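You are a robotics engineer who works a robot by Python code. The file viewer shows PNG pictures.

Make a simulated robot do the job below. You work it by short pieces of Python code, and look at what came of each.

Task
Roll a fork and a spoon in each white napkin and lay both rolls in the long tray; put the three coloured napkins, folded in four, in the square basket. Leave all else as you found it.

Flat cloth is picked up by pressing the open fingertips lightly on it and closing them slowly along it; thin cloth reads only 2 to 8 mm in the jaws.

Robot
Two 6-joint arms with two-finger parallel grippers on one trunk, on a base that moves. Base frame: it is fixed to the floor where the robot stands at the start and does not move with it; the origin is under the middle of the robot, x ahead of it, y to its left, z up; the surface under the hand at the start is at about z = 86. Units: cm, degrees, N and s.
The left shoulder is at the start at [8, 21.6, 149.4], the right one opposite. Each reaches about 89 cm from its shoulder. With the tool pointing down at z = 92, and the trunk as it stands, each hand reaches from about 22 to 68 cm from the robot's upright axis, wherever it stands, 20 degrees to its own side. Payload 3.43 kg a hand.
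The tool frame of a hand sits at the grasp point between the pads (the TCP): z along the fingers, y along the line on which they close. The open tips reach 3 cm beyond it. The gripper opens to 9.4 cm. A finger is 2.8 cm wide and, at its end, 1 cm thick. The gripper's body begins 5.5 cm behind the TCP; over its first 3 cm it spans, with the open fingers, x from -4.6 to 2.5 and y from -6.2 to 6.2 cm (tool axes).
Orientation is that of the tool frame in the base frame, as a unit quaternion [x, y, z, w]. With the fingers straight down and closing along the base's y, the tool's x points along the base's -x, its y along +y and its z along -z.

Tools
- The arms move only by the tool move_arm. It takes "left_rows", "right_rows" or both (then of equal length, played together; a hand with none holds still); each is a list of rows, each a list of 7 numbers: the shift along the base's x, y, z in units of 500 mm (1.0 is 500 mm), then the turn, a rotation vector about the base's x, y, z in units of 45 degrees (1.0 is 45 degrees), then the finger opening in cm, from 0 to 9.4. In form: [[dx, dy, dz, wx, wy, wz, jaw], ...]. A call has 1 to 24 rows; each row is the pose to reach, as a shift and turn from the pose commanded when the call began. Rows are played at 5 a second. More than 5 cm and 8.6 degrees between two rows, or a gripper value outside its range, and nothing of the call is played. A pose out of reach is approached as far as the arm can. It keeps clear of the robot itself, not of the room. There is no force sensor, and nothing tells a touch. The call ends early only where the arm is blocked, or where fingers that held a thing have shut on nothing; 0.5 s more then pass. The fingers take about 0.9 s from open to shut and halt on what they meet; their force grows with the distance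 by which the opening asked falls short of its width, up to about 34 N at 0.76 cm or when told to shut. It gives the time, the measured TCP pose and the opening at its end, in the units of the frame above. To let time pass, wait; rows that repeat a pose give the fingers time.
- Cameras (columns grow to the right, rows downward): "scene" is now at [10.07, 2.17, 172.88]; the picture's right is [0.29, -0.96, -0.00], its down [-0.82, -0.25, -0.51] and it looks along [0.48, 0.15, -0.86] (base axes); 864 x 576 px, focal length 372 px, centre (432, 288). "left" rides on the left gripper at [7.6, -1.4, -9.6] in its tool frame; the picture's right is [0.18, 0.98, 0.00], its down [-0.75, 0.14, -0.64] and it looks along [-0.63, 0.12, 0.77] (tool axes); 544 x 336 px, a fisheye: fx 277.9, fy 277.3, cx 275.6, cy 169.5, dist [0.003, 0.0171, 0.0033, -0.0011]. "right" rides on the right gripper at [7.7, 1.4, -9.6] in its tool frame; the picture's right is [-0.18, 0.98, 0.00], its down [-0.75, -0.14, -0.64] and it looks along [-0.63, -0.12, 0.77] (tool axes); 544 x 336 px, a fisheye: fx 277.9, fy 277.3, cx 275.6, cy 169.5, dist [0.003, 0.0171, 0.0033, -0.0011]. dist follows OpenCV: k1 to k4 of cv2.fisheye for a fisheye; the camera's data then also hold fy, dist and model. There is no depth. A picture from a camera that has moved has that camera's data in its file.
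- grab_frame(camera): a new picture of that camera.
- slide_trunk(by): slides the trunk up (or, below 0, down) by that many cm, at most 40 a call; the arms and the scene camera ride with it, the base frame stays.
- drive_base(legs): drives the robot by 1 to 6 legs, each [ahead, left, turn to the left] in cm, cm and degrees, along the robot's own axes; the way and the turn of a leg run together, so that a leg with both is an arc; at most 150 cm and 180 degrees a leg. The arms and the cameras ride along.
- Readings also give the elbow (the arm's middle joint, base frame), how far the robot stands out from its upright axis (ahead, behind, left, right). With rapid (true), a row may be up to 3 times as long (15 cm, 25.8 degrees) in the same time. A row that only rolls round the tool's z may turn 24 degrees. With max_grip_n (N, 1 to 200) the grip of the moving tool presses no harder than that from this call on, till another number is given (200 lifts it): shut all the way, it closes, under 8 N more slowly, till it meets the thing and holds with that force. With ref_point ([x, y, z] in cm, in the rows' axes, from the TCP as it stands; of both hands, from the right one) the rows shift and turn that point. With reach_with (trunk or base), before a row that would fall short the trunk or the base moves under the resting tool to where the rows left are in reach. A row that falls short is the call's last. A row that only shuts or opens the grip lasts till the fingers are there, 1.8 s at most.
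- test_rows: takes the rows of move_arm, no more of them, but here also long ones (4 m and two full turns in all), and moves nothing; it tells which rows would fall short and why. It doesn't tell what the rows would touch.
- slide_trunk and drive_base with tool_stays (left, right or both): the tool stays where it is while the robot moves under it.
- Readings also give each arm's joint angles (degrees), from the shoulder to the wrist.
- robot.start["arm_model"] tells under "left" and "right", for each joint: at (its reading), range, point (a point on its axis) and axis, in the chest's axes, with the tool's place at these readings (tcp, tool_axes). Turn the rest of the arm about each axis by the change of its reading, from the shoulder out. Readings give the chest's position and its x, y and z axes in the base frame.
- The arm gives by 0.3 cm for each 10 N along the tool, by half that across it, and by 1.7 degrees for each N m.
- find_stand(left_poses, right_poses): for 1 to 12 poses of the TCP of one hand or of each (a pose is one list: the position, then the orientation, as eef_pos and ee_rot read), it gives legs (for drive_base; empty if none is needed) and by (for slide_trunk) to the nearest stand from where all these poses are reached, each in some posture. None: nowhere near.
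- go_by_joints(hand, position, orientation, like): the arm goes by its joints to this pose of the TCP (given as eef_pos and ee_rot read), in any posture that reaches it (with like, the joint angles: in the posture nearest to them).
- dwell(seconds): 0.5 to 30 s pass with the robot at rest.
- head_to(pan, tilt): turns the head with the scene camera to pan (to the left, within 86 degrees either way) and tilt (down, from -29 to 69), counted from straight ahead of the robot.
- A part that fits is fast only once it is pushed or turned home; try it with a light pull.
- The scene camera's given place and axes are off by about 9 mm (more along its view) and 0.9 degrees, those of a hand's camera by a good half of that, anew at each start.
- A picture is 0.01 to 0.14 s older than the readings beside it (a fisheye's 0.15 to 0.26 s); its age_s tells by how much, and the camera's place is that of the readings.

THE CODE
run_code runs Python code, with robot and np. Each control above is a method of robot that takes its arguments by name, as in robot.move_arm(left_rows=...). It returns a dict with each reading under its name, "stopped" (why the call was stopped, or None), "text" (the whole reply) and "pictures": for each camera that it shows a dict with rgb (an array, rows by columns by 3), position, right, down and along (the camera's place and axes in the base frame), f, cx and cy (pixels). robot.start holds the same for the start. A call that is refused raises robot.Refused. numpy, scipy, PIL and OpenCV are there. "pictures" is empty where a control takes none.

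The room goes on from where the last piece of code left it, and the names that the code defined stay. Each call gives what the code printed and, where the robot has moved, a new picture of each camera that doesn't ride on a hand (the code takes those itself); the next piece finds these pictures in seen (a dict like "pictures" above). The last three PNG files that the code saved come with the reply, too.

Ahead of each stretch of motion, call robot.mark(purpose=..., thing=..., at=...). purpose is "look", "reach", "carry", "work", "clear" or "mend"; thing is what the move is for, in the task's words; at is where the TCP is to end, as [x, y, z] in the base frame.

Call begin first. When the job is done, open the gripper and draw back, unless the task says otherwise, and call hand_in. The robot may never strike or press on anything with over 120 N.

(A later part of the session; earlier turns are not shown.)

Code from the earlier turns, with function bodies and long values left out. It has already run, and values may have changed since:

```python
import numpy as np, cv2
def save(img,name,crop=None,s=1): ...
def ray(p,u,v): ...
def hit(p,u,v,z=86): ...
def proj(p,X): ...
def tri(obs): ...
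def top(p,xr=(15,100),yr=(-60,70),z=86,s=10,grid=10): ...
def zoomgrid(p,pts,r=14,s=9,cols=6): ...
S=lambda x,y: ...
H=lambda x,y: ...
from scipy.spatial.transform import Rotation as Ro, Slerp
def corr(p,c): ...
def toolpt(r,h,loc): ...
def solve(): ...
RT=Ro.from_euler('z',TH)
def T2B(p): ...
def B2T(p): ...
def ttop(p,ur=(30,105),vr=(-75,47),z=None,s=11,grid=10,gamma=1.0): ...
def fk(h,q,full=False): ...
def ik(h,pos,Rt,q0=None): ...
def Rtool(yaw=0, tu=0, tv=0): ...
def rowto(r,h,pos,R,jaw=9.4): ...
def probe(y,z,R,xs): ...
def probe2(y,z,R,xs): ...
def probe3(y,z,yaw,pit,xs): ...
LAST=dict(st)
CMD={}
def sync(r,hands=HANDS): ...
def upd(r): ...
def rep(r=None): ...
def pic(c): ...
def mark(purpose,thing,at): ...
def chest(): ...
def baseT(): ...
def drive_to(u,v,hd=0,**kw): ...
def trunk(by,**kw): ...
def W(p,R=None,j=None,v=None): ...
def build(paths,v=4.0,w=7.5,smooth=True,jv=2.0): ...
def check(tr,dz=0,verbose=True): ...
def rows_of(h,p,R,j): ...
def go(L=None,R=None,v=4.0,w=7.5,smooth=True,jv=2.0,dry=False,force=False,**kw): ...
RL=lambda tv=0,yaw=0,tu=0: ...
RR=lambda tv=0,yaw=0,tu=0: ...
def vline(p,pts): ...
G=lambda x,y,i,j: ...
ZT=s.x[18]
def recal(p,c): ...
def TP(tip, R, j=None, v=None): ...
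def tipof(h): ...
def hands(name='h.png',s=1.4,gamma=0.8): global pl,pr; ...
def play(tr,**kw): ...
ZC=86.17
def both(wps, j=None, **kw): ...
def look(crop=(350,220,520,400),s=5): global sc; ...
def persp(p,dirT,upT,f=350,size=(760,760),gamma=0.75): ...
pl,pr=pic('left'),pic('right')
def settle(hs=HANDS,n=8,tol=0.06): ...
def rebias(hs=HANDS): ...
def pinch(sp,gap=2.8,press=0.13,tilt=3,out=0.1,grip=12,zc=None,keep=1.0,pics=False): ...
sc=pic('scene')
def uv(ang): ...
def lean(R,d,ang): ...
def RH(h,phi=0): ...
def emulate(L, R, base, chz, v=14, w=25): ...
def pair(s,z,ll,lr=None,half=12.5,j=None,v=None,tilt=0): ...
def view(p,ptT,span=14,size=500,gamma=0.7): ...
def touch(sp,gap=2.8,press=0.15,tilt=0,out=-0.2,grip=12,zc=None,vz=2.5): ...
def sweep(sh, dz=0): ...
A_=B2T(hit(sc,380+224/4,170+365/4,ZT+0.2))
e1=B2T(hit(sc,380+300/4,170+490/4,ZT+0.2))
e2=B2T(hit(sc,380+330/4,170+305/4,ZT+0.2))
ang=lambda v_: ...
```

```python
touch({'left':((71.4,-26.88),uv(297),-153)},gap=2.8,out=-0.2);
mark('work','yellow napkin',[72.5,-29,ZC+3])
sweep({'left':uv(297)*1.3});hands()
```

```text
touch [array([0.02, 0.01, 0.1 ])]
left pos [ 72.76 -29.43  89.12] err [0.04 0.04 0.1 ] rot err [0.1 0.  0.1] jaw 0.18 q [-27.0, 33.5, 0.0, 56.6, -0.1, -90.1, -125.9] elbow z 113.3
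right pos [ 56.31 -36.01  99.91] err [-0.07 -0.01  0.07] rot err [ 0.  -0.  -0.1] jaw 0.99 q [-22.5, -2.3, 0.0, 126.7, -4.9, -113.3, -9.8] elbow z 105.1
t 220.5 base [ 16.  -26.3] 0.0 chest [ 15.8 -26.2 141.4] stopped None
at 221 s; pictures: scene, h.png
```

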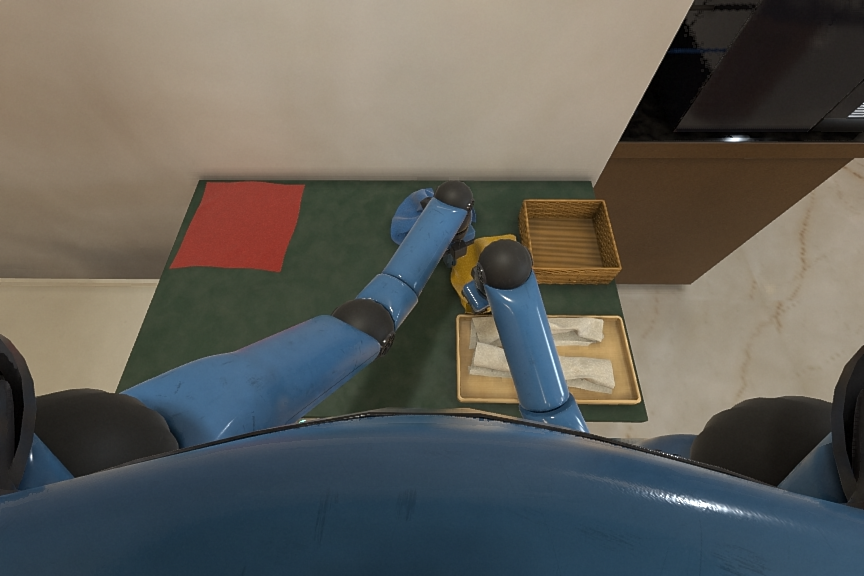

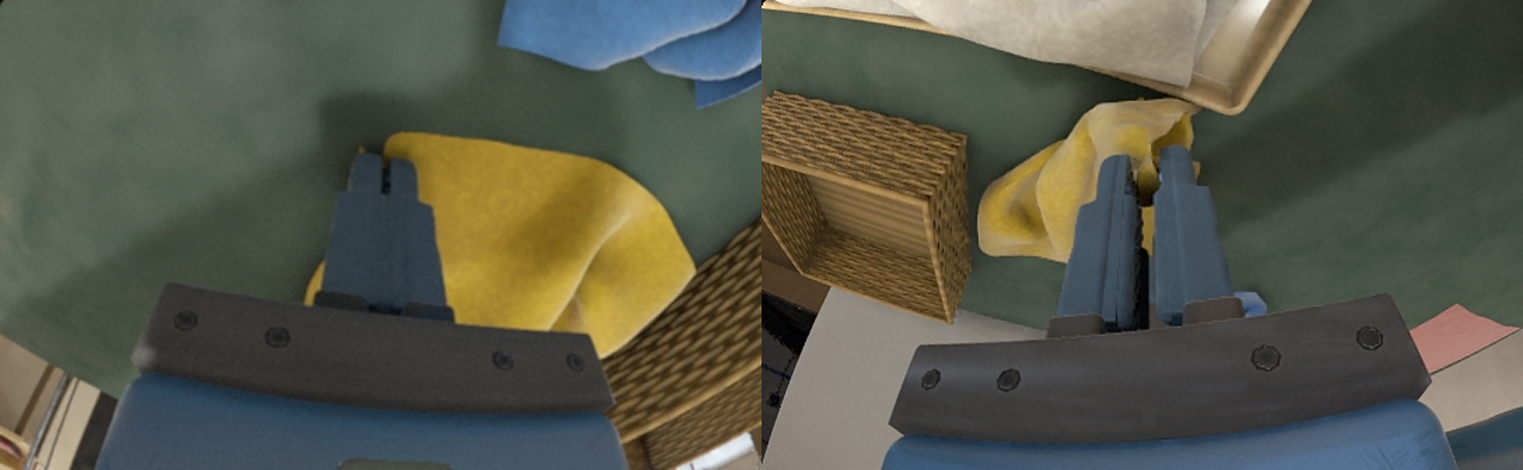

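```python
mark('carry','yellow napkin',[72,-19,ZT+33])
L=[TP([73,-27,ZT+6],lean(Rtool(-148),[-1,0.3],5)),TP([74,-19,ZT+21.5],lean(Rtool(-135),[-1,0.3],22))]
R=[TP([58,-35.5,ZT+13],lean(Rtool(34),[-1,-0.3],16)),TP([60,-33.5,ZT+21.5],lean(Rtool(45),[-1,-0.4],28))]
go(L,R,v=2.6);trunk(9);rep();look((340,170,640,420),4)
```

```text
left pos [ 72.91 -18.65 119.14] err [0. 0. 0.] rot err [0. 0. 0.] jaw 0.18 q [-16.0, 23.9, 0.0, 110.3, 0.2, -112.3, -119.0] elbow z 118.7
right pos [ 58.6  -34.03 119.  ] err [0. 0. 0.] rot err [0. 0. 0.] jaw 0.21 q [-21.4, 2.4, 0.0, 139.7, 0.1, -113.9, -23.4] elbow z 114.3
t 225.1 base [ 16.  -26.3] 0.0 chest [ 15.9 -26.2 150.4] stopped None
at 226 s; pictures: scene, h.png, s.png
```

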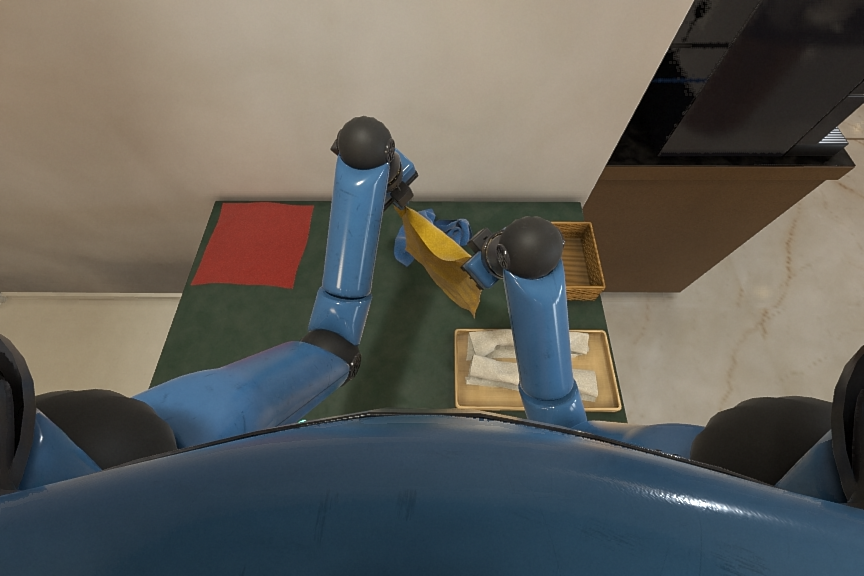

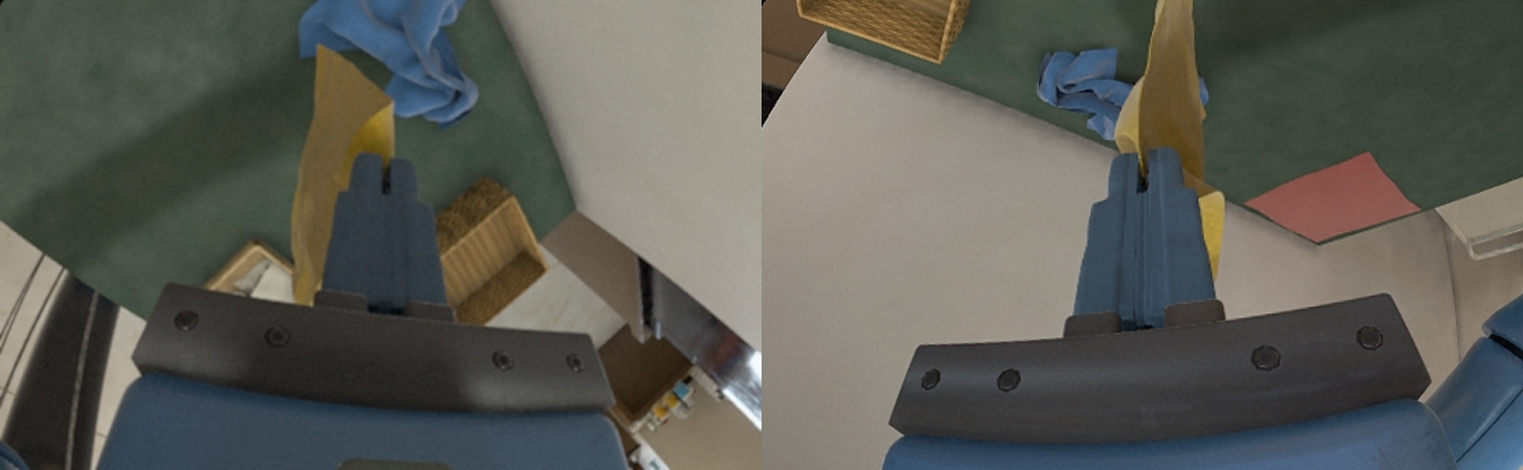

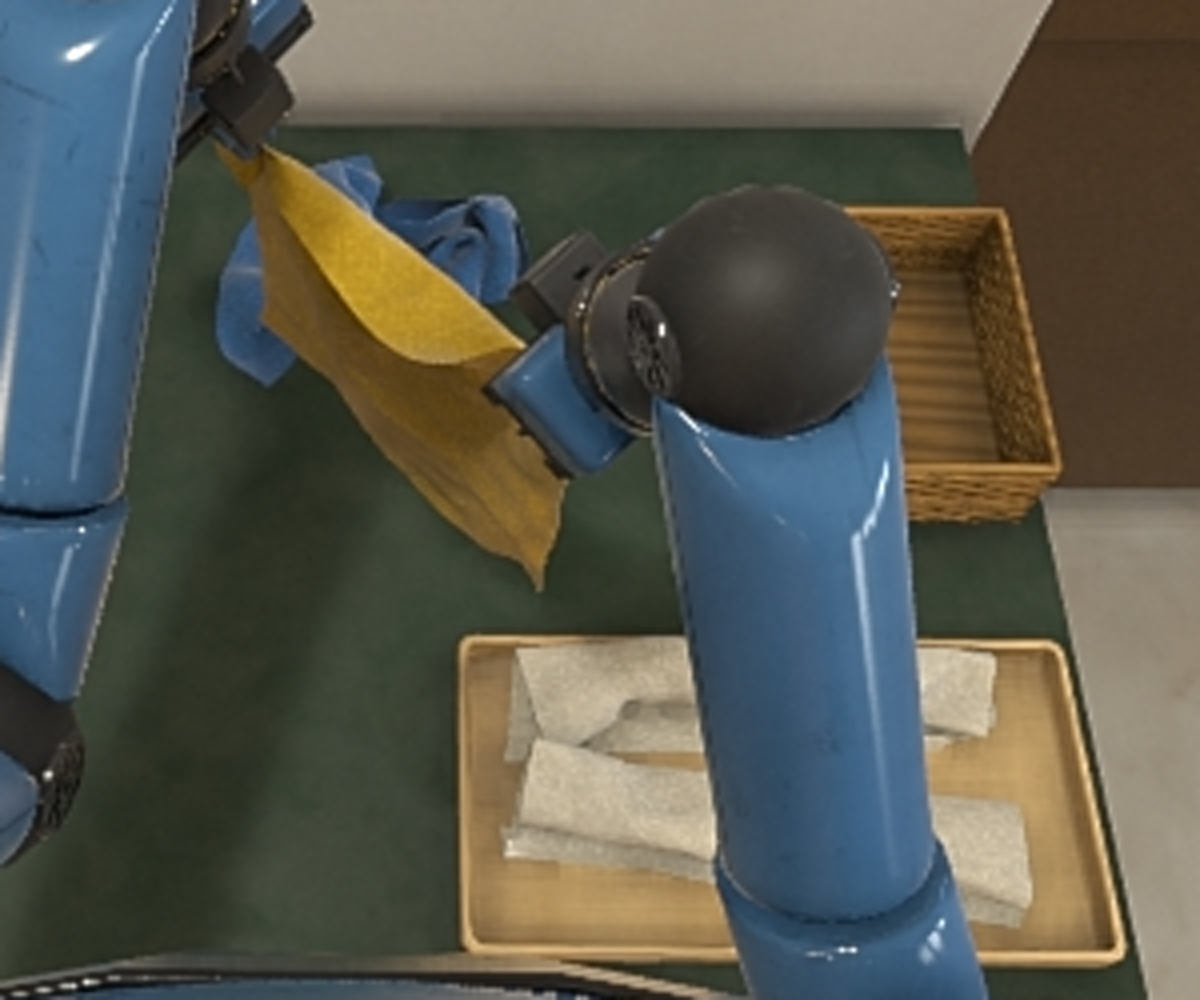

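```python
phi=-45;a=uv(90+phi);d=uv(phi)
c=np.array([61,-10.])+np.array([15.9-13,-26.2+12])
l,r_=pair(-1,30.5,24,28,half=12.25)
mark('carry','yellow napkin',[68,0,ZT+33])
go([l],[r_],v=2.0);rep();sc=pic('scene');save(sc,'s0.png',(340,170,640,420),4)
drive_to(13,-12,0);c=np.array([61,-10.]);rep();look((340,170,640,420),4)
```

```text
right rows 3 ik err 0.29 at 2 qmin [ -21.   -4.    0.  142.    4. -115.  -22.] qmax [ -20.    1.    0.  146.   11. -115.  -18.] elbow z 114.0
Traceback (most recent call last):
  File "code68", line 6, in <module>
    go([l],[r_],v=2.0);rep();sc=pic('scene');save(sc,'s0.png',(340,170,640,420),4)
    ~~^^^^^^^^^^^^^^^^
  File "code11", line 56, in go
    if not ok and not force: raise RuntimeError('check failed')
                             ^^^^^^^^^^^^^^^^^^^^^^^^^^^^^^^^^^
RuntimeError: check failed
at 226 s; pictures: none, as the robot has not moved
```

```python
def shoulder(h):
    c_,A=chest();return B2T(c_+A@np.array([8,21.6 if h=='left' else -21.6,0]))
def AL(h,tip,R0,j=None,v=None,lim=-111.5,dz=0):
    # lean the tool toward its shoulder as little as the wrist and the reach need
    c_,A=chest();c_=c_+[0,0,dz];dirn=shoulder(h)[:2]-np.array(tip[:2]);q=np.array(LAST[h+'_joint angles'])
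    for an in range(0,61,2):
        R=lean(R0,dirn,an);w_=TP(tip,R,j,v)
        q,e=ik(h,A.T@(T2B(w_[0])-c_),A.T@(RT*R).as_matrix(),q)
        if e<0.05 and q[5]>lim and 24<q[3]<146.5: return w_
    raise RuntimeError('no lean works %s %s'%(h,np.round(tip,1)))
def pair(s,z,half=12.25,j=None,v=None,tilt=0,off=(0,0)):
    f=lambda x,i:(x[i] if isinstance(x,(tuple,list)) else x)
    return tuple(AL(h,[*(c+(sg*half+off[i])*a+f(s,i)*d),ZT+f(z,i)],lean(RH(h,phi),-d,tilt),f(j,i),v) for i,(h,sg) in enumerate((('left',1),('right',-1))))
def gop(seq,**kw): return go([s_[0] for s_ in seq],[s_[1] for s_ in seq],**kw)
gop([pair(2,30)],v=2.0);rep()
drive_to(13,-12,0);c=np.array([61,-10.]);rep();look((340,170,640,420),4)
```

```text
left pos [ 72.48 -16.91 118.78] err [-0.31 -0.26  0.14] rot err [-0.3  0.3 -0.1] jaw 0.18 q [-14.1, 21.5, 0.0, 112.8, 0.3, -110.6, -120.9] elbow z 118.0
right pos [ 55.35 -34.71 118.65] err [0.08 0.13 0.15] rot err [ 0.4 -0.4  0. ] jaw 0.21 q [-22.2, -4.5, 0.0, 145.5, 0.4, -110.4, -22.6] elbow z 114.0
t 227.7 base [ 16.  -26.3] 0.0 chest [ 15.7 -26.2 150.4] stopped None
left pos [ 69.91  -2.94 118.67] err [0. 0. 0.] rot err [0. 0. 0.] jaw 0.18 q [-14.0, 21.5, 0.0, 112.7, 0.4, -110.6, -120.9] elbow z 118.0
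right pos [ 52.65 -20.61 118.65] err [0. 0. 0.] rot err [0. 0. 0.] jaw 0.21 q [-22.2, -4.4, 0.0, 145.4, 0.3, -110.5, -22.6] elbow z 114.0
t 229.8 base [ 13.1 -12. ] -0.1 chest [ 13.1 -11.8 150.4] stopped None
at 231 s; pictures: scene, h.png, s.png
```

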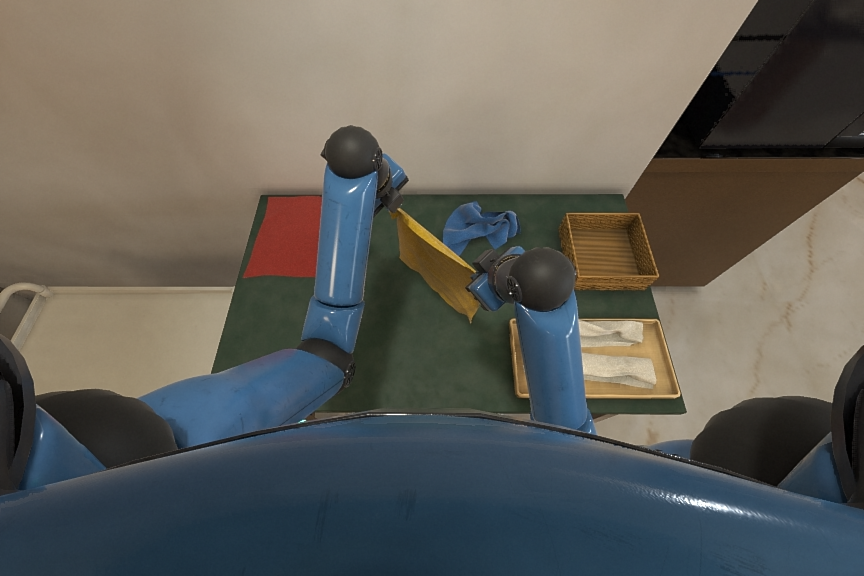

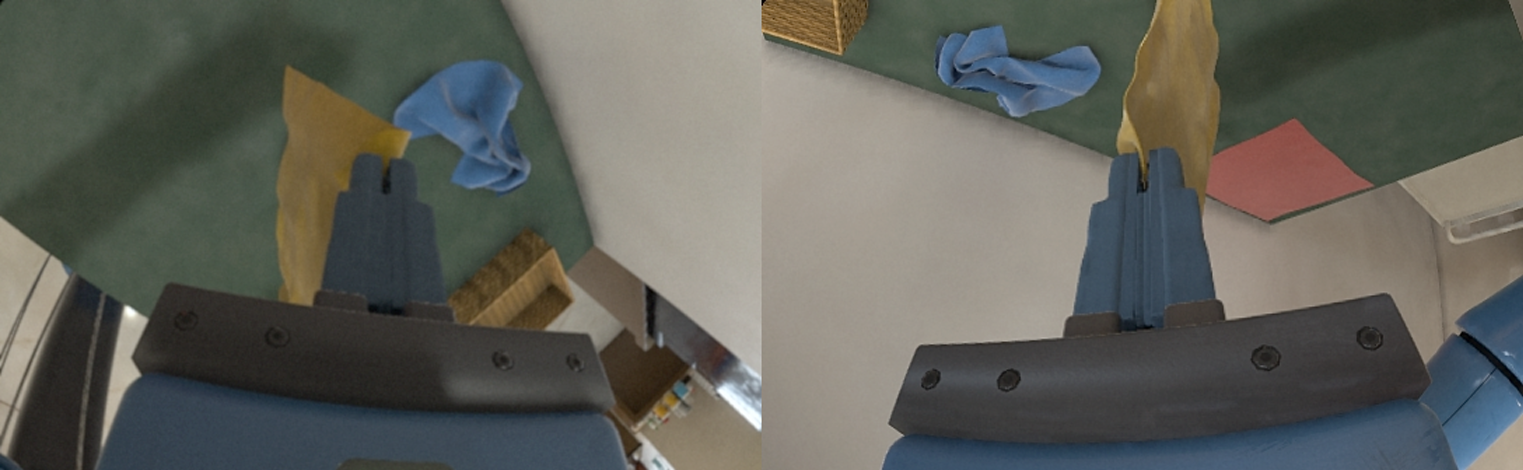

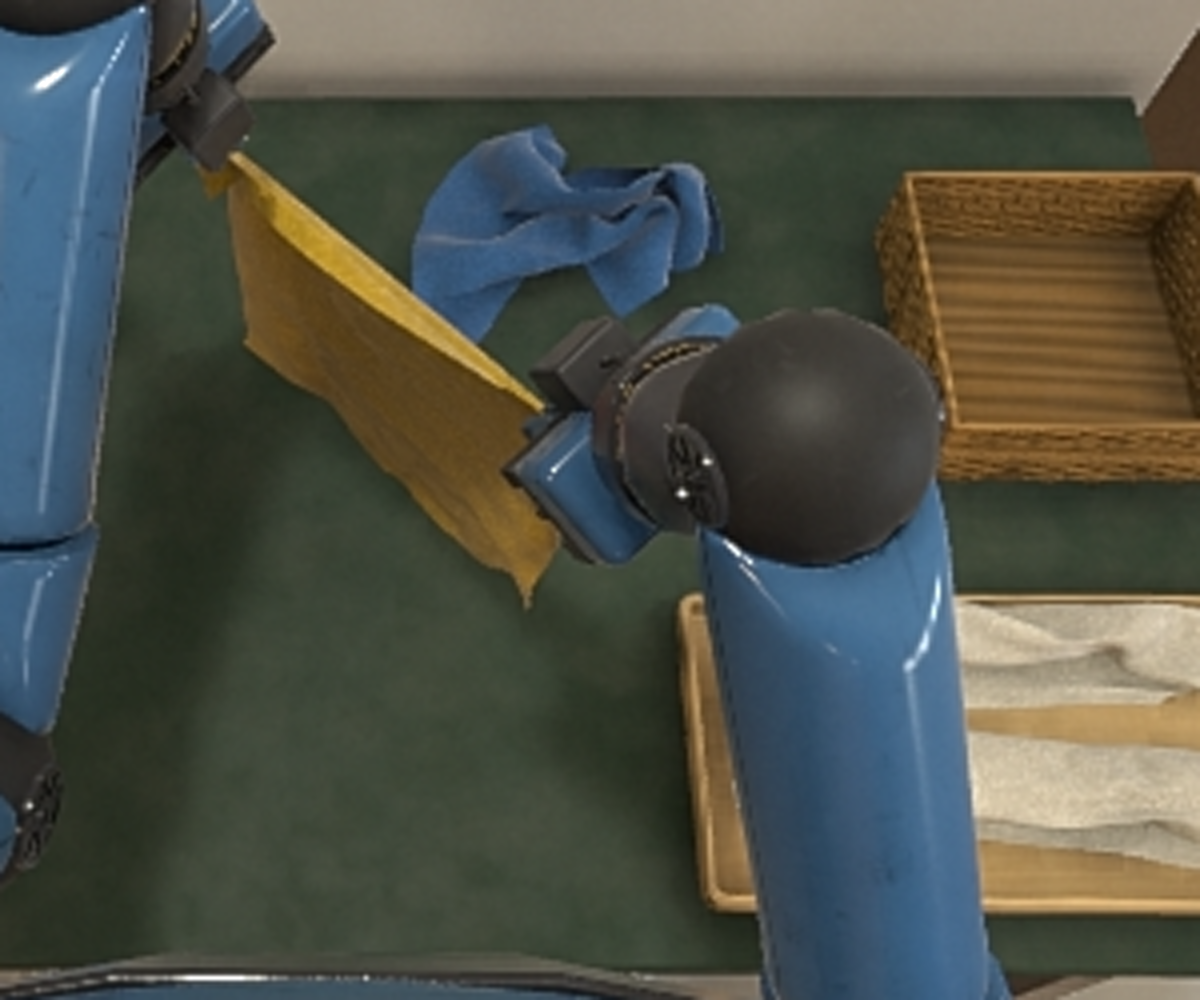

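```python
X,e=tri([(sc,340+245/4,170+345/4),(pl,289/1.4,66/1.4)]);print('left bottom',B2T(X).round(1),e,'tip',tipof('left').round(1))
sd=lambda p:(round(float((np.array(p[:2])-c)@d),1),round(float((np.array(p[:2])-c)@a),1))
print(sd(B2T(X)),sd(B2T(hit(sc,340+527/4,170+607/4,X[2]))),sd(tipof('left')),sd(tipof('right')))
seq=[pair(-5.5,27.3,12),pair(-5,25.8,12),pair(0,22,12),pair(5,17.3,12),pair(9.5,13,12)]
tr=gop(seq,v=2.0,dry=True)
```

```text
left bottom [73.1 -2.4 92.4] [1.03, 1.03] tip [ 71.1  -3.3 115.9]
(3.2, 13.9) (3.7, -11.6) (2.4, 11.9) (2.2, -12.0)
left rows 16 ik err 0.0 at 2 qmin [ -18.   11.    0.   53.   -0. -113. -126.] qmax [  -9.   40.    0.  124.    1.  -92. -117.] elbow z 115.5
right rows 16 ik err 0.0 at 7 qmin [ -35.   -8.    0.  103.   -2. -112.  -33.] qmax [ -12.    7.    0.  147.    1. -109.  -11.] elbow z 114.0
every row is in reach
at 233 s; pictures: scene
```

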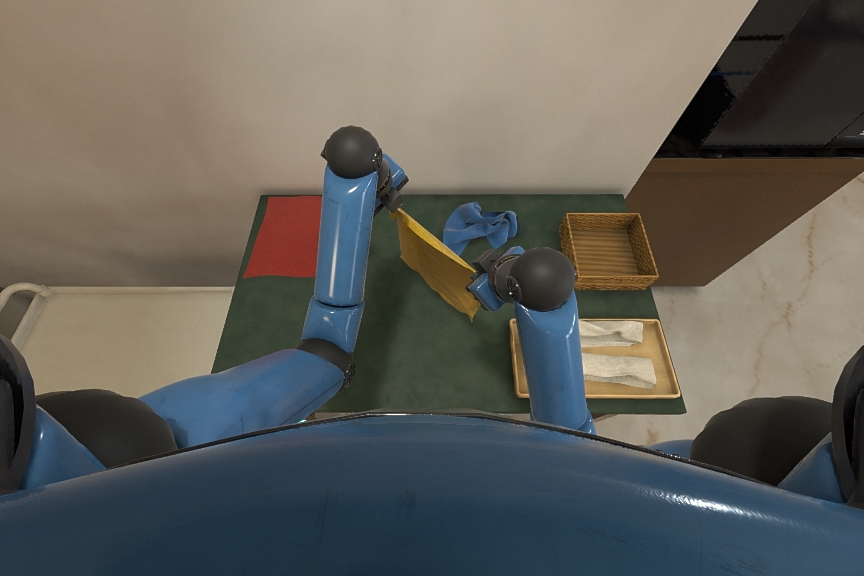

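```python
mark('work','yellow napkin',[76,-8,ZT+16])
seq=[pair(-5.5,27,12),pair(-4.5,25.2,12,v=1.5),pair(0,21.3,12),pair(5,16.8,12),pair(9.5,12.7,12)]
gop(seq,v=2.0);rep();look((340,170,640,420),4)
def stop(p,sr=(-12,16),ar=(-20,20),z=None,s=24,grid=2,gamma=0.8):
    # top view in the fold's axes: d up, a to the left
    z=ZT+0.2 if z is None else z
    S_,A_=np.meshgrid(sr[1]-np.arange(int((sr[1]-sr[0])*s))/s,ar[1]-np.arange(int((ar[1]-ar[0])*s))/s,indexing='ij')
    Pxy=c+S_[...,None]*d+A_[...,None]*a
    q=proj(p,T2B(np.concatenate([Pxy,np.full(S_.shape+(1,),z)],-1))).astype(np.float32)
    im=cv2.remap(np.asarray(p['rgb']).astype(np.uint8),q[...,0],q[...,1],cv2.INTER_CUBIC);im=(255*(im/255.)**gamma).astype(np.uint8);ov=im.copy()
    SS=range(int(np.ceil(sr[0]/grid)*grid),int(sr[1])+1,grid);AA=range(int(np.ceil(ar[0]/grid)*grid),int(ar[1])+1,grid)
    for x in SS: cv2.line(ov,(0,int((sr[1]-x)*s)),(im.shape[1],int((sr[1]-x)*s)),(0,255,255),1)
    for y in AA: cv2.line(ov,(int((ar[1]-y)*s),0),(int((ar[1]-y)*s),im.shape[0]),(0,255,255),1)
    im=cv2.addWeighted(ov,0.25,im,0.75,0)
    for x in SS: cv2.putText(im,str(x),(2,int((sr[1]-x)*s)-2),0,0.45,(255,255,255),1)
    for y in AA: cv2.putText(im,str(y),(int((ar[1]-y)*s)+2,12),0,0.45,(255,255,255),1)
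    return im
save(stop(sc,s=30),'t.png')
```

```text
left pos [ 76.09  -8.66 101.46] err [-0.11 -0.43 -0.14] rot err [-0.1  0.3 -0.3] jaw 0.18 q [-17.9, 39.4, 0.0, 52.5, 0.2, -92.1, -117.1] elbow z 124.7
right pos [ 59.52 -25.3  101.61] err [ 0.29 -0.1   0.01] rot err [ 0.7 -0.8  0. ] jaw 0.21 q [-12.4, 6.6, 0.0, 103.4, 0.6, -109.1, -32.7] elbow z 114.8
t 236.2 base [ 13.1 -12.1] -0.1 chest [ 13.3 -12.1 150.4] stopped None
at 236 s; pictures: scene, h.png, s.png, t.png
```

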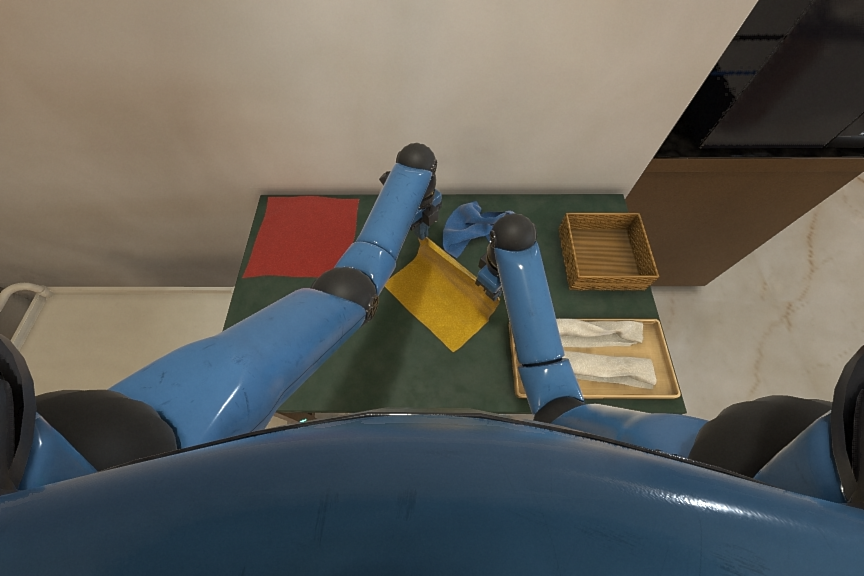

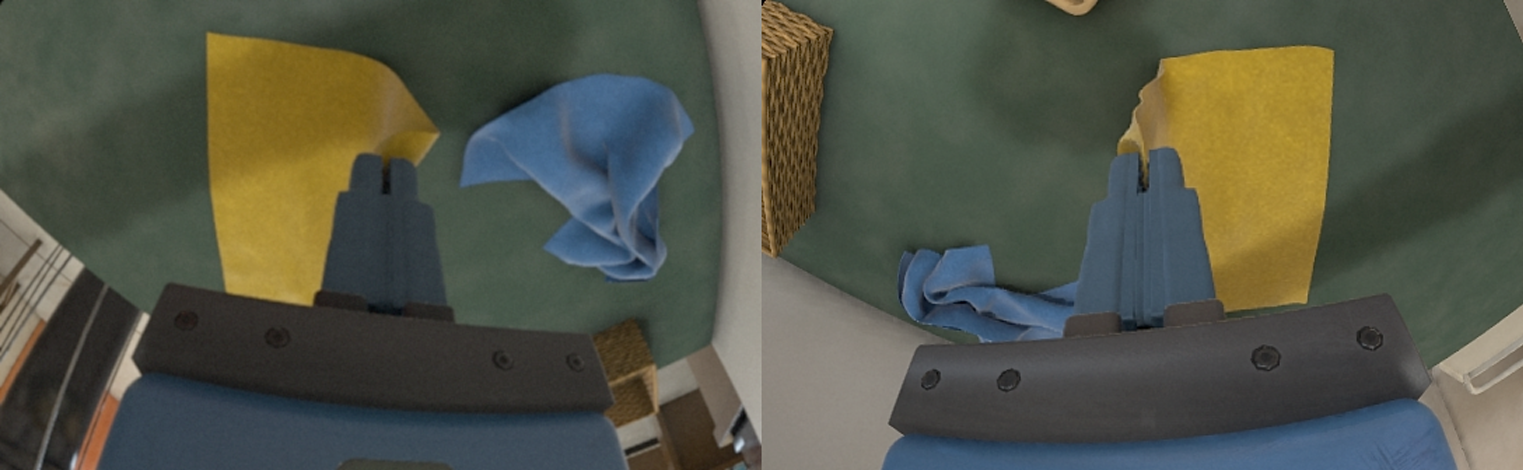

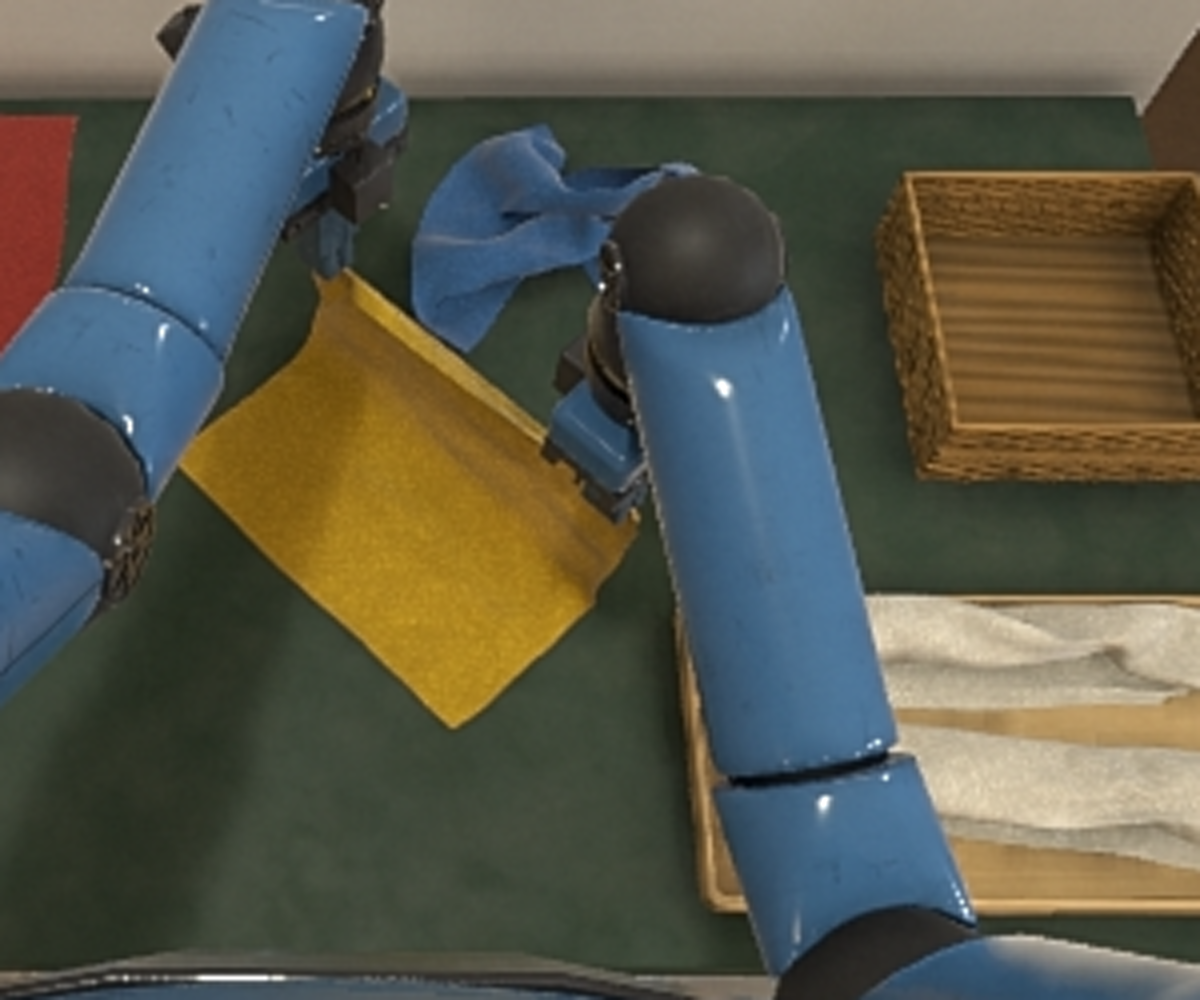

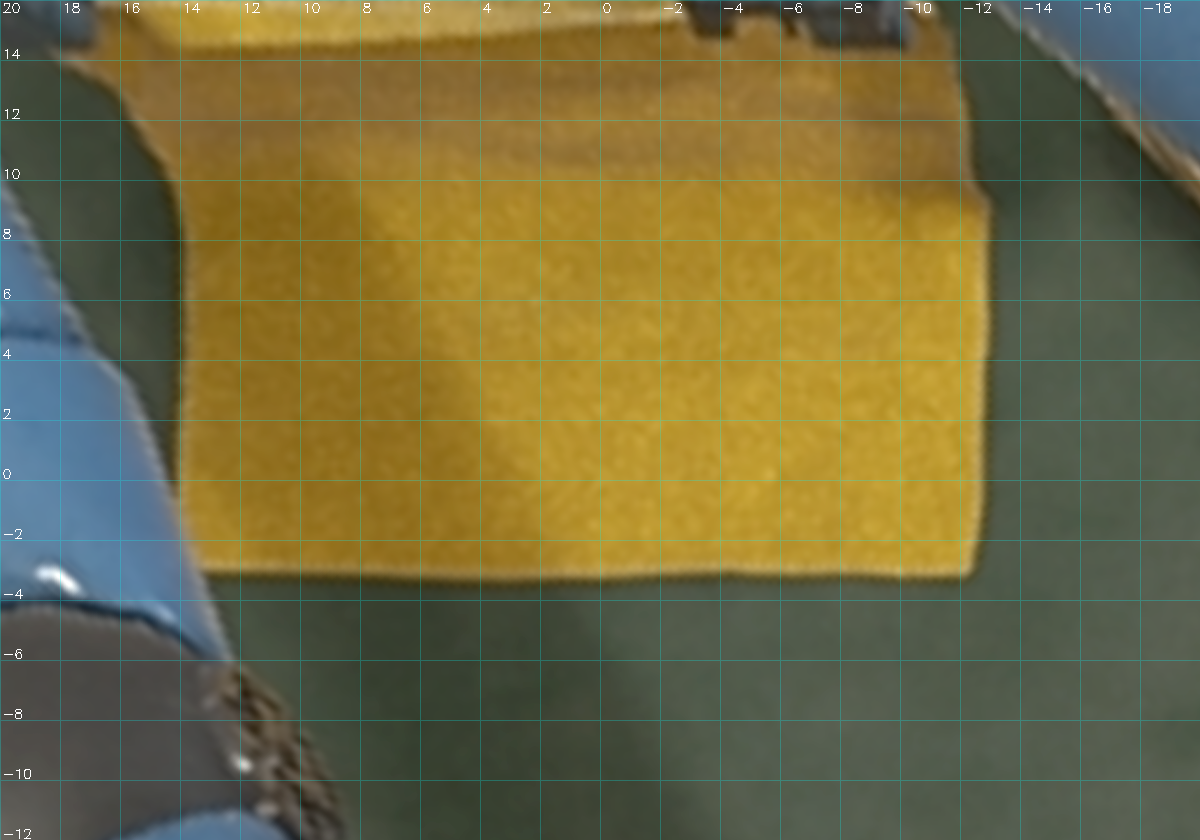

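```python
mark('work','yellow napkin',[69,-1,ZT+3.5])
o=(0.3,0.3)
seq=[pair((7,6.8),11.3,11.7,off=o),pair((3.5,3),8.7,11.7,off=o),pair((0.7,-0.2),4.7,11.7,off=o),pair((-0.4,-1.4),1.5,11.7,off=o,v=1.2),pair((-0.5,-1.5),0.55,11.7,off=o,v=0.8)]
gop(seq,v=2.0);rep();look((340,170,640,420),4)
save(np.hstack([stop(pl,(-8,14),(2,20),s=26),stop(sc,(-8,14),(-10,10),s=26),stop(pr,(-8,14),(-18,0),s=26)]),'t.png')
```

```text
left pos [68.97 -1.46 89.41] err [-0.16 -0.3  -0.04] rot err [ 0.  -0.1 -0.1] jaw 0.18 q [-12.6, 24.3, 0.0, 56.1, -0.1, -80.3, -122.3] elbow z 118.9
right pos [ 52.06 -17.1   89.88] err [ 0.18 -0.1   0.43] rot err [ 0.4 -0.7  0. ] jaw 0.24 q [-28.4, -0.8, 0.0, 90.8, 0.0, -89.2, -16.9] elbow z 114.1
t 239.1 base [ 13.1 -12.1] -0.1 chest [ 13.1 -12.1 150.4] stopped None
at 239 s; pictures: scene, h.png, s.png, t.png
```

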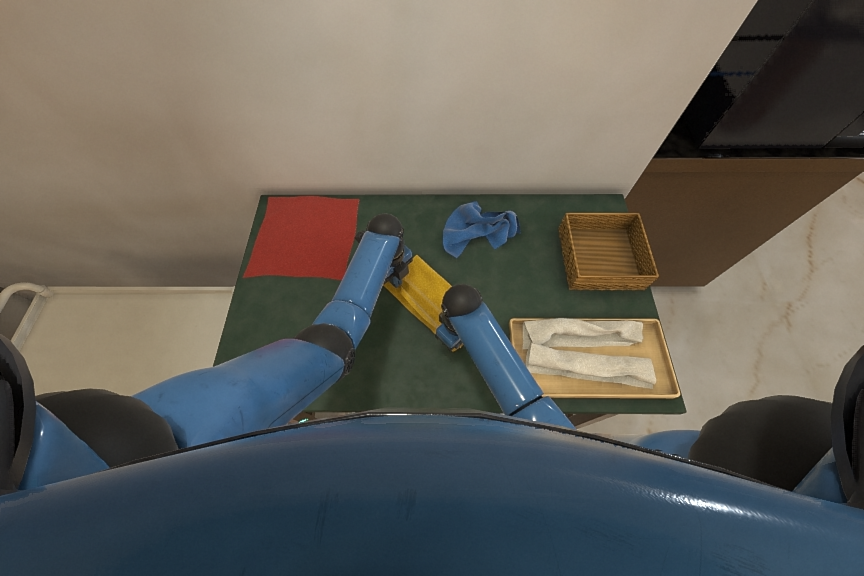

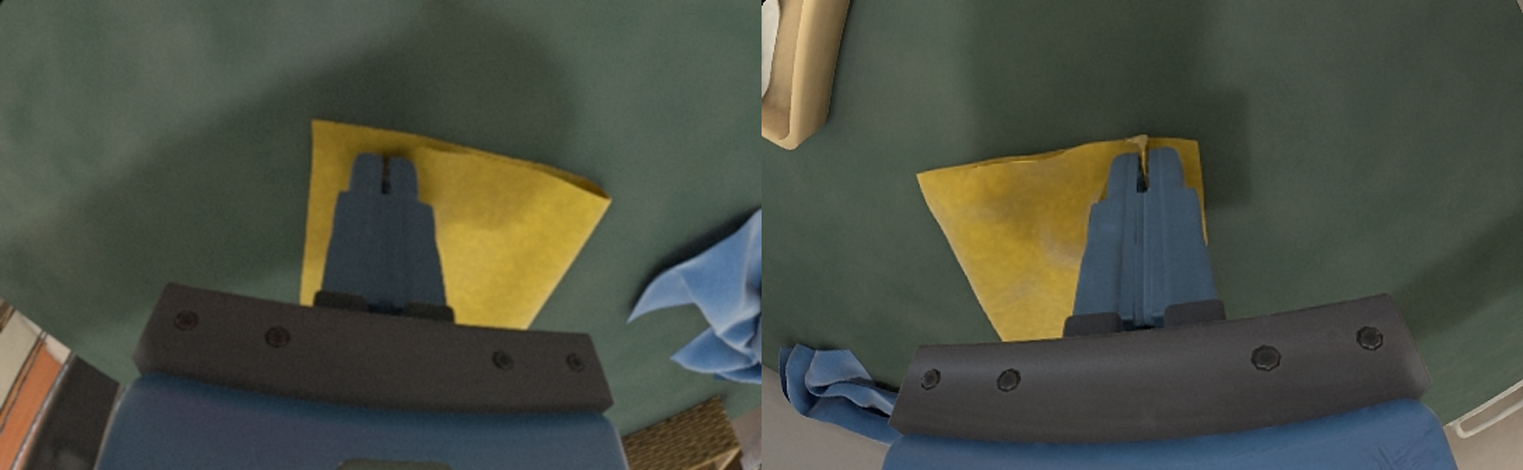

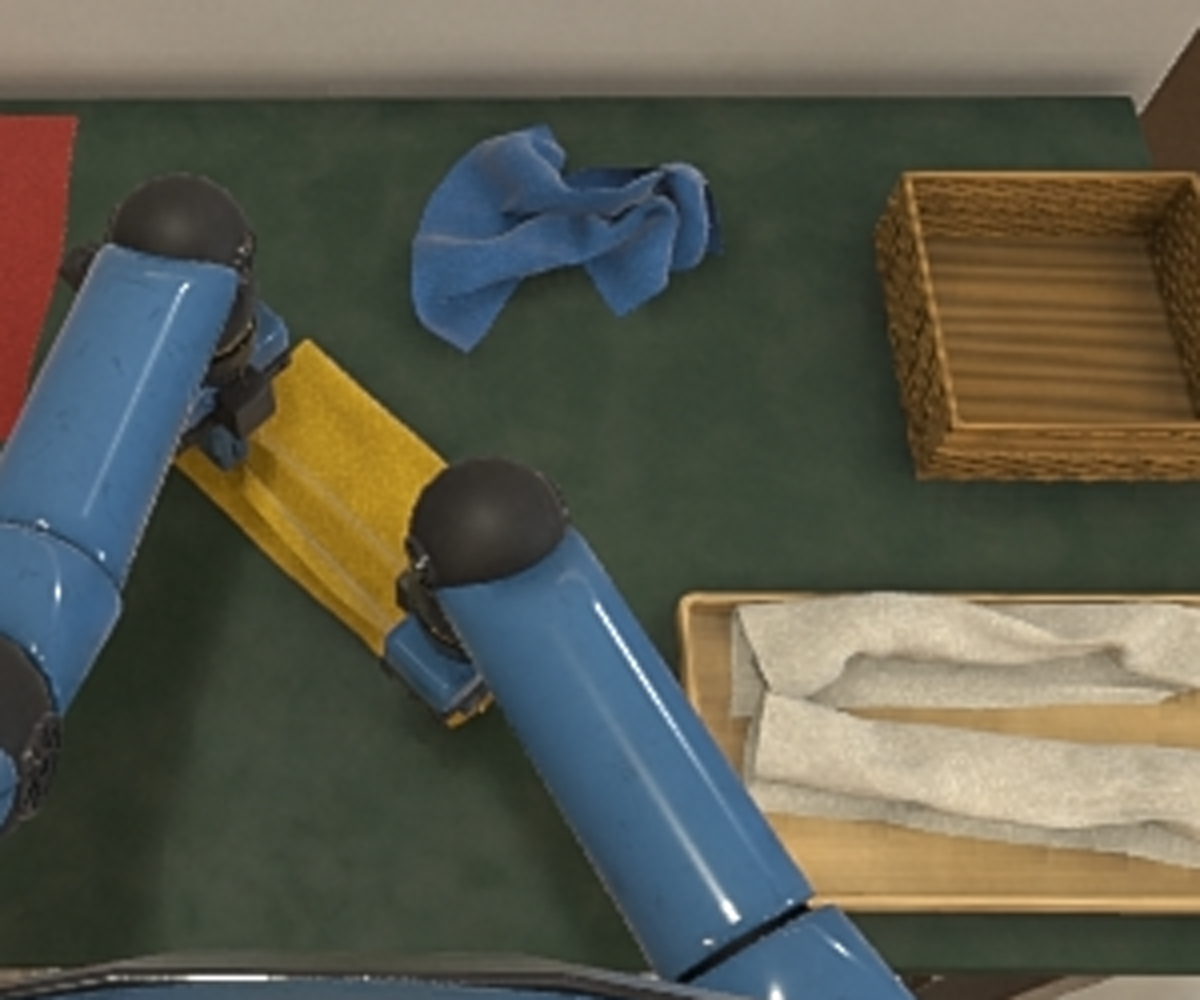

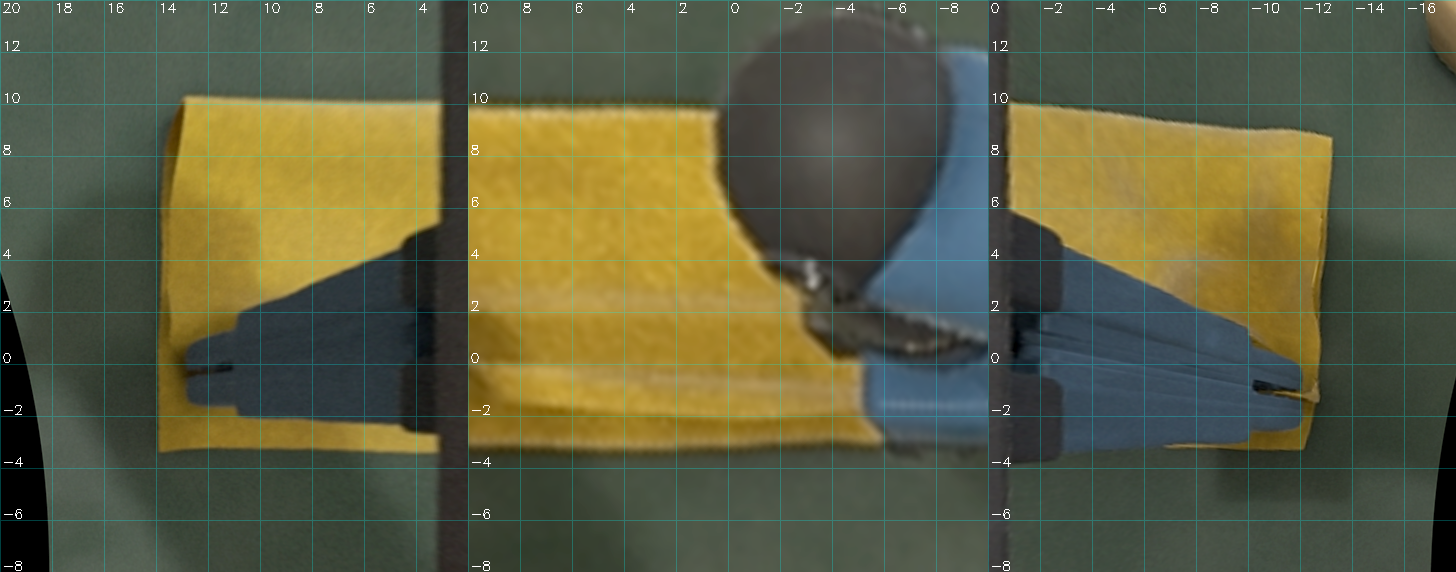

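```python
mark('clear','yellow napkin',[66,-2,ZT+9])
gop([pair((-1.5,-2.2),(0.5,1.0),11.7,off=o,j=2.4)],jv=1.2,v=0.6)
gop([pair((-1.8,-2.4),3,11.7,off=o,j=2.8,v=1.5),pair((-2,-2),7,11.5,off=o,j=2.8,v=2.5)]);rep();look((340,170,640,420),4)
save(np.hstack([stop(pl,(-8,14),(2,20),s=26),stop(sc,(-8,14),(-10,10),s=26),stop(pr,(-8,14),(-18,0),s=26)]),'t.png')
```

```text
left pos [67.92 -0.34 95.86] err [-0.01 -0.1  -0.04] rot err [ 0.  -0.1 -0.1] jaw 2.76 q [-11.6, 19.7, 0.0, 75.0, -0.1, -94.6, -123.3] elbow z 117.5
right pos [ 51.75 -16.6   95.8 ] err [ 0.08 -0.09 -0.1 ] rot err [-0.2  0.3  0. ] jaw 2.73 q [-29.3, -0.5, 0.0, 101.2, 0.1, -100.9, -16.0] elbow z 114.1
t 242.8 base [ 13.1 -12.1] -0.1 chest [ 13.2 -12.1 150.4] stopped None
at 243 s; pictures: scene, h.png, s.png, t.png
```

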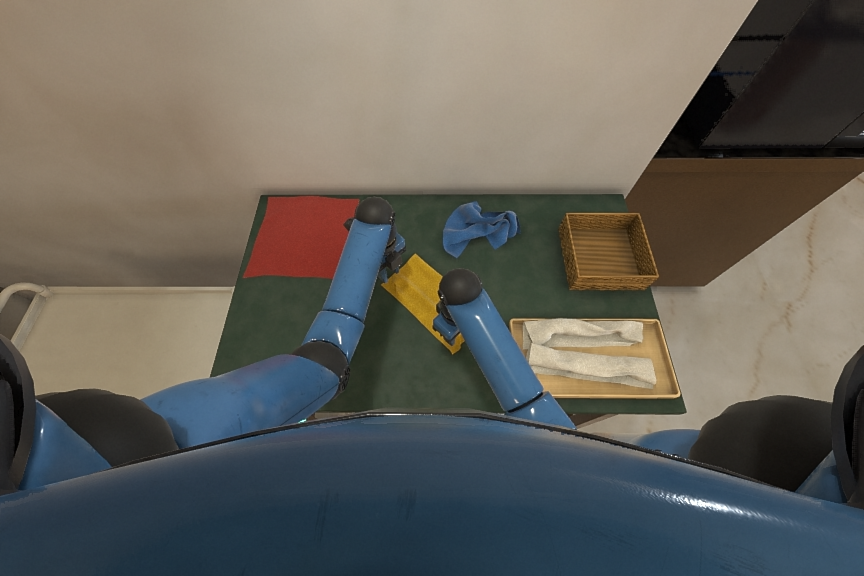

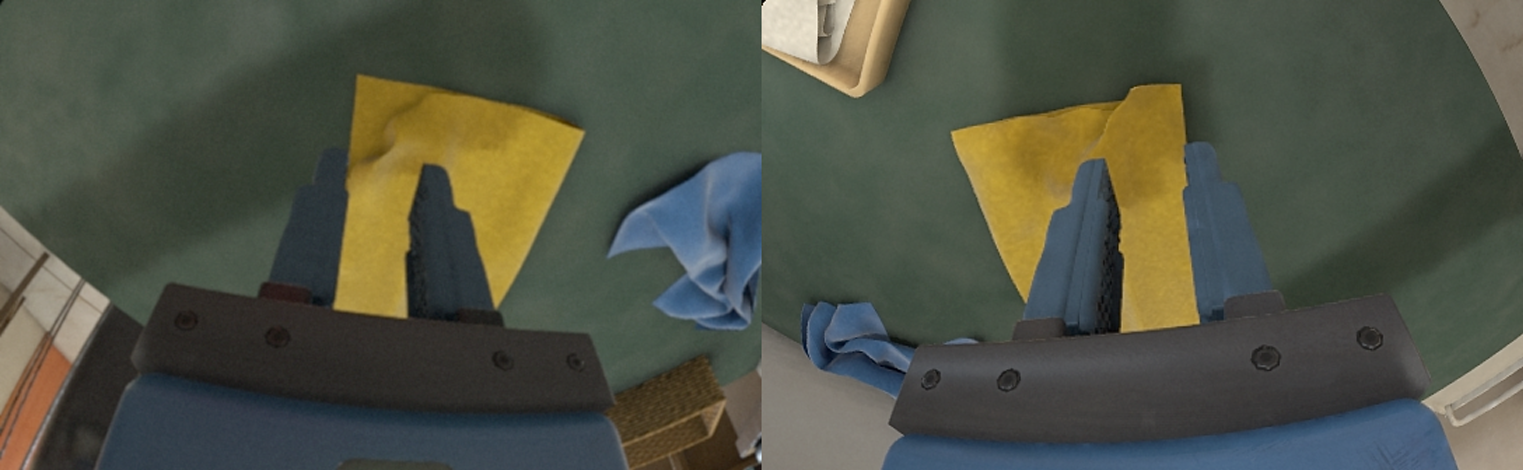

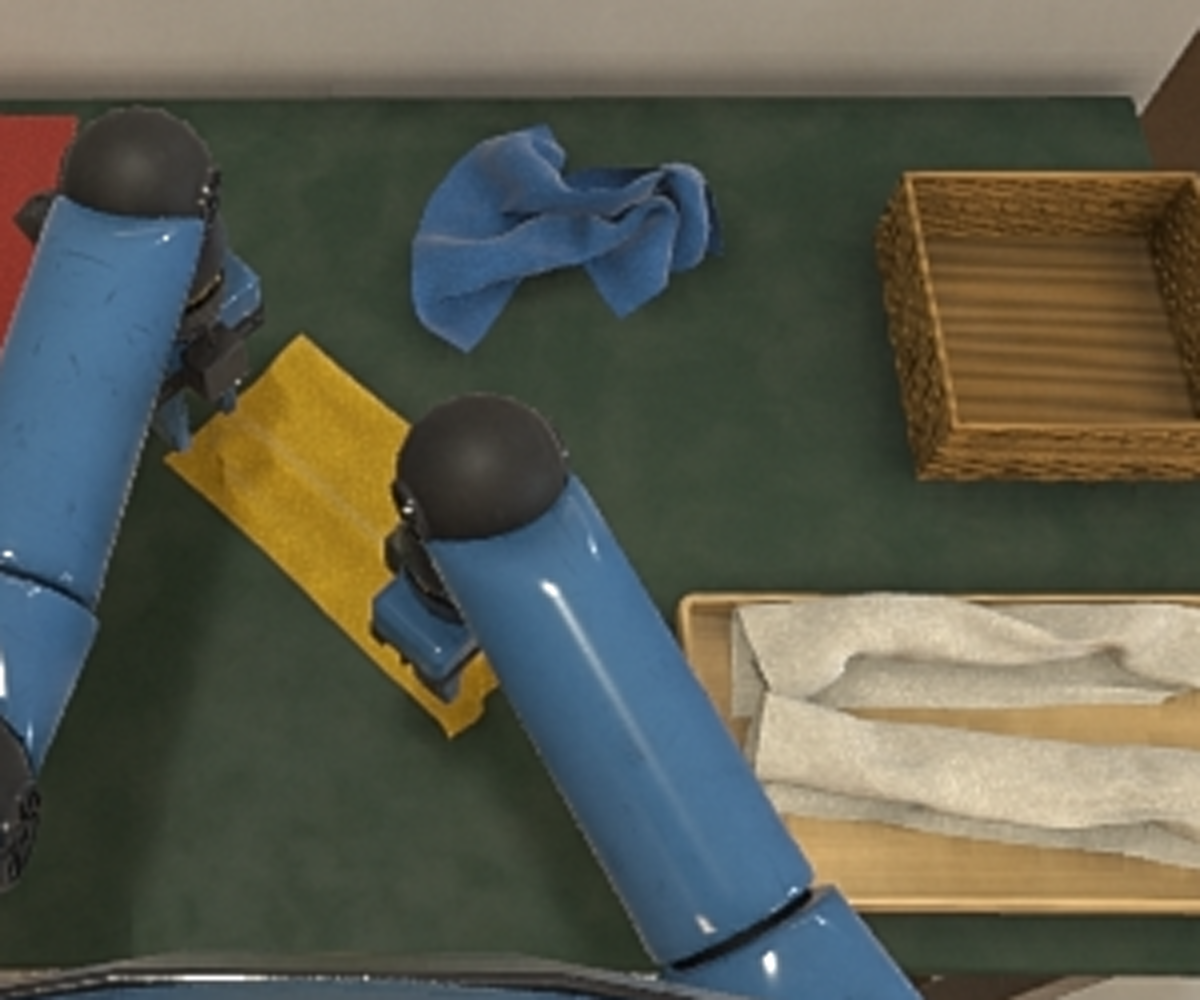

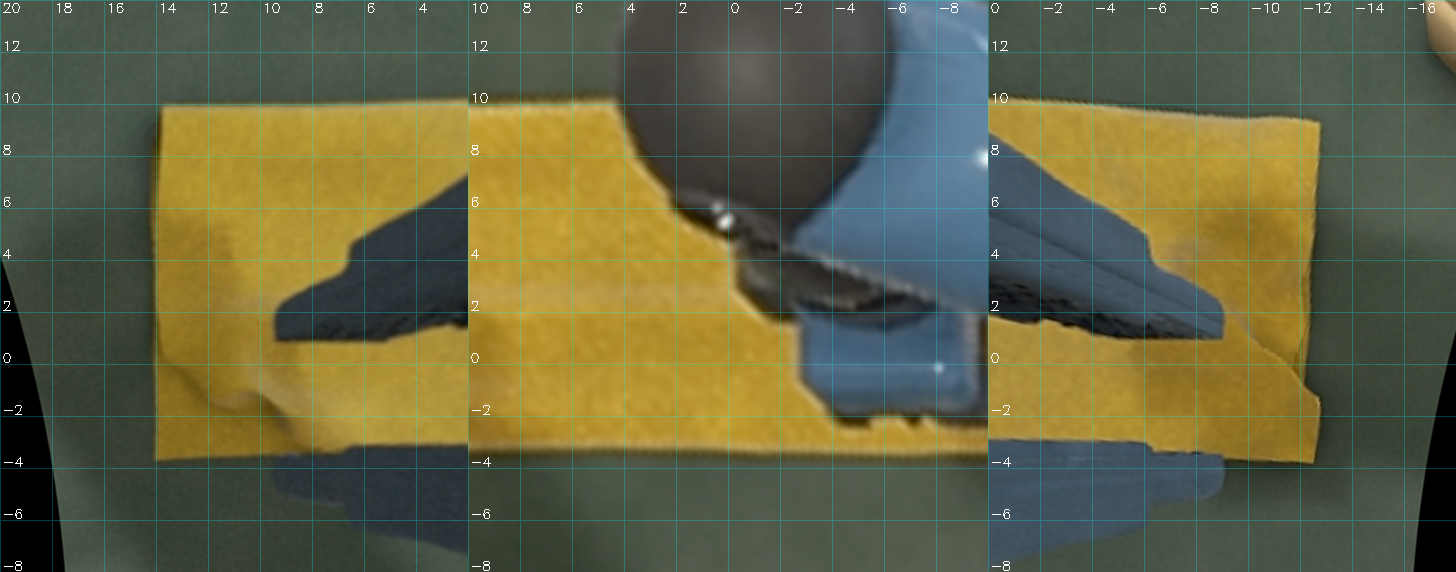

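```python
def mid(sL,sR,am,z,j=None,v=None):
    return (TP([*(c+am*a+sL*d),z],RH('left',phi+90),j,v),TP([*(c+am*a+sR*d),z],RH('right',phi+90),j,v))
def via(sL,sR,aL,aR,z,ph,j=None):
    return (TP([*(c+aL*a+sL*d),z],RH('left',ph),j),TP([*(c+aR*a+sR*d),z],RH('right',ph),j))
seq=[via(-4.5,7,7.5,-6,ZT+7,0,3.2),mid(-2.5,9.2,0.75,ZT+4,3.2),mid(-2.5,9.2,0.75,ZT+1.8,3.2,2)]
tr=gop(seq,w=8.3,dry=True)
```

```text
left rows 12 ik err 0.0 at 5 qmin [ -24.   10.    0.   77.    0.  -98. -115.] qmax [-12.  18.   0.  87.   0. -89. -21.] elbow z 115.4
right rows 12 ik err 0.0 at 11 qmin [ -27.    2.    0.   55.   -0. -101. -114.] qmax [-20.  26.   0.  99.   0. -82. -27.] elbow z 114.3
every row is in reach
at 243 s; pictures: scene
```

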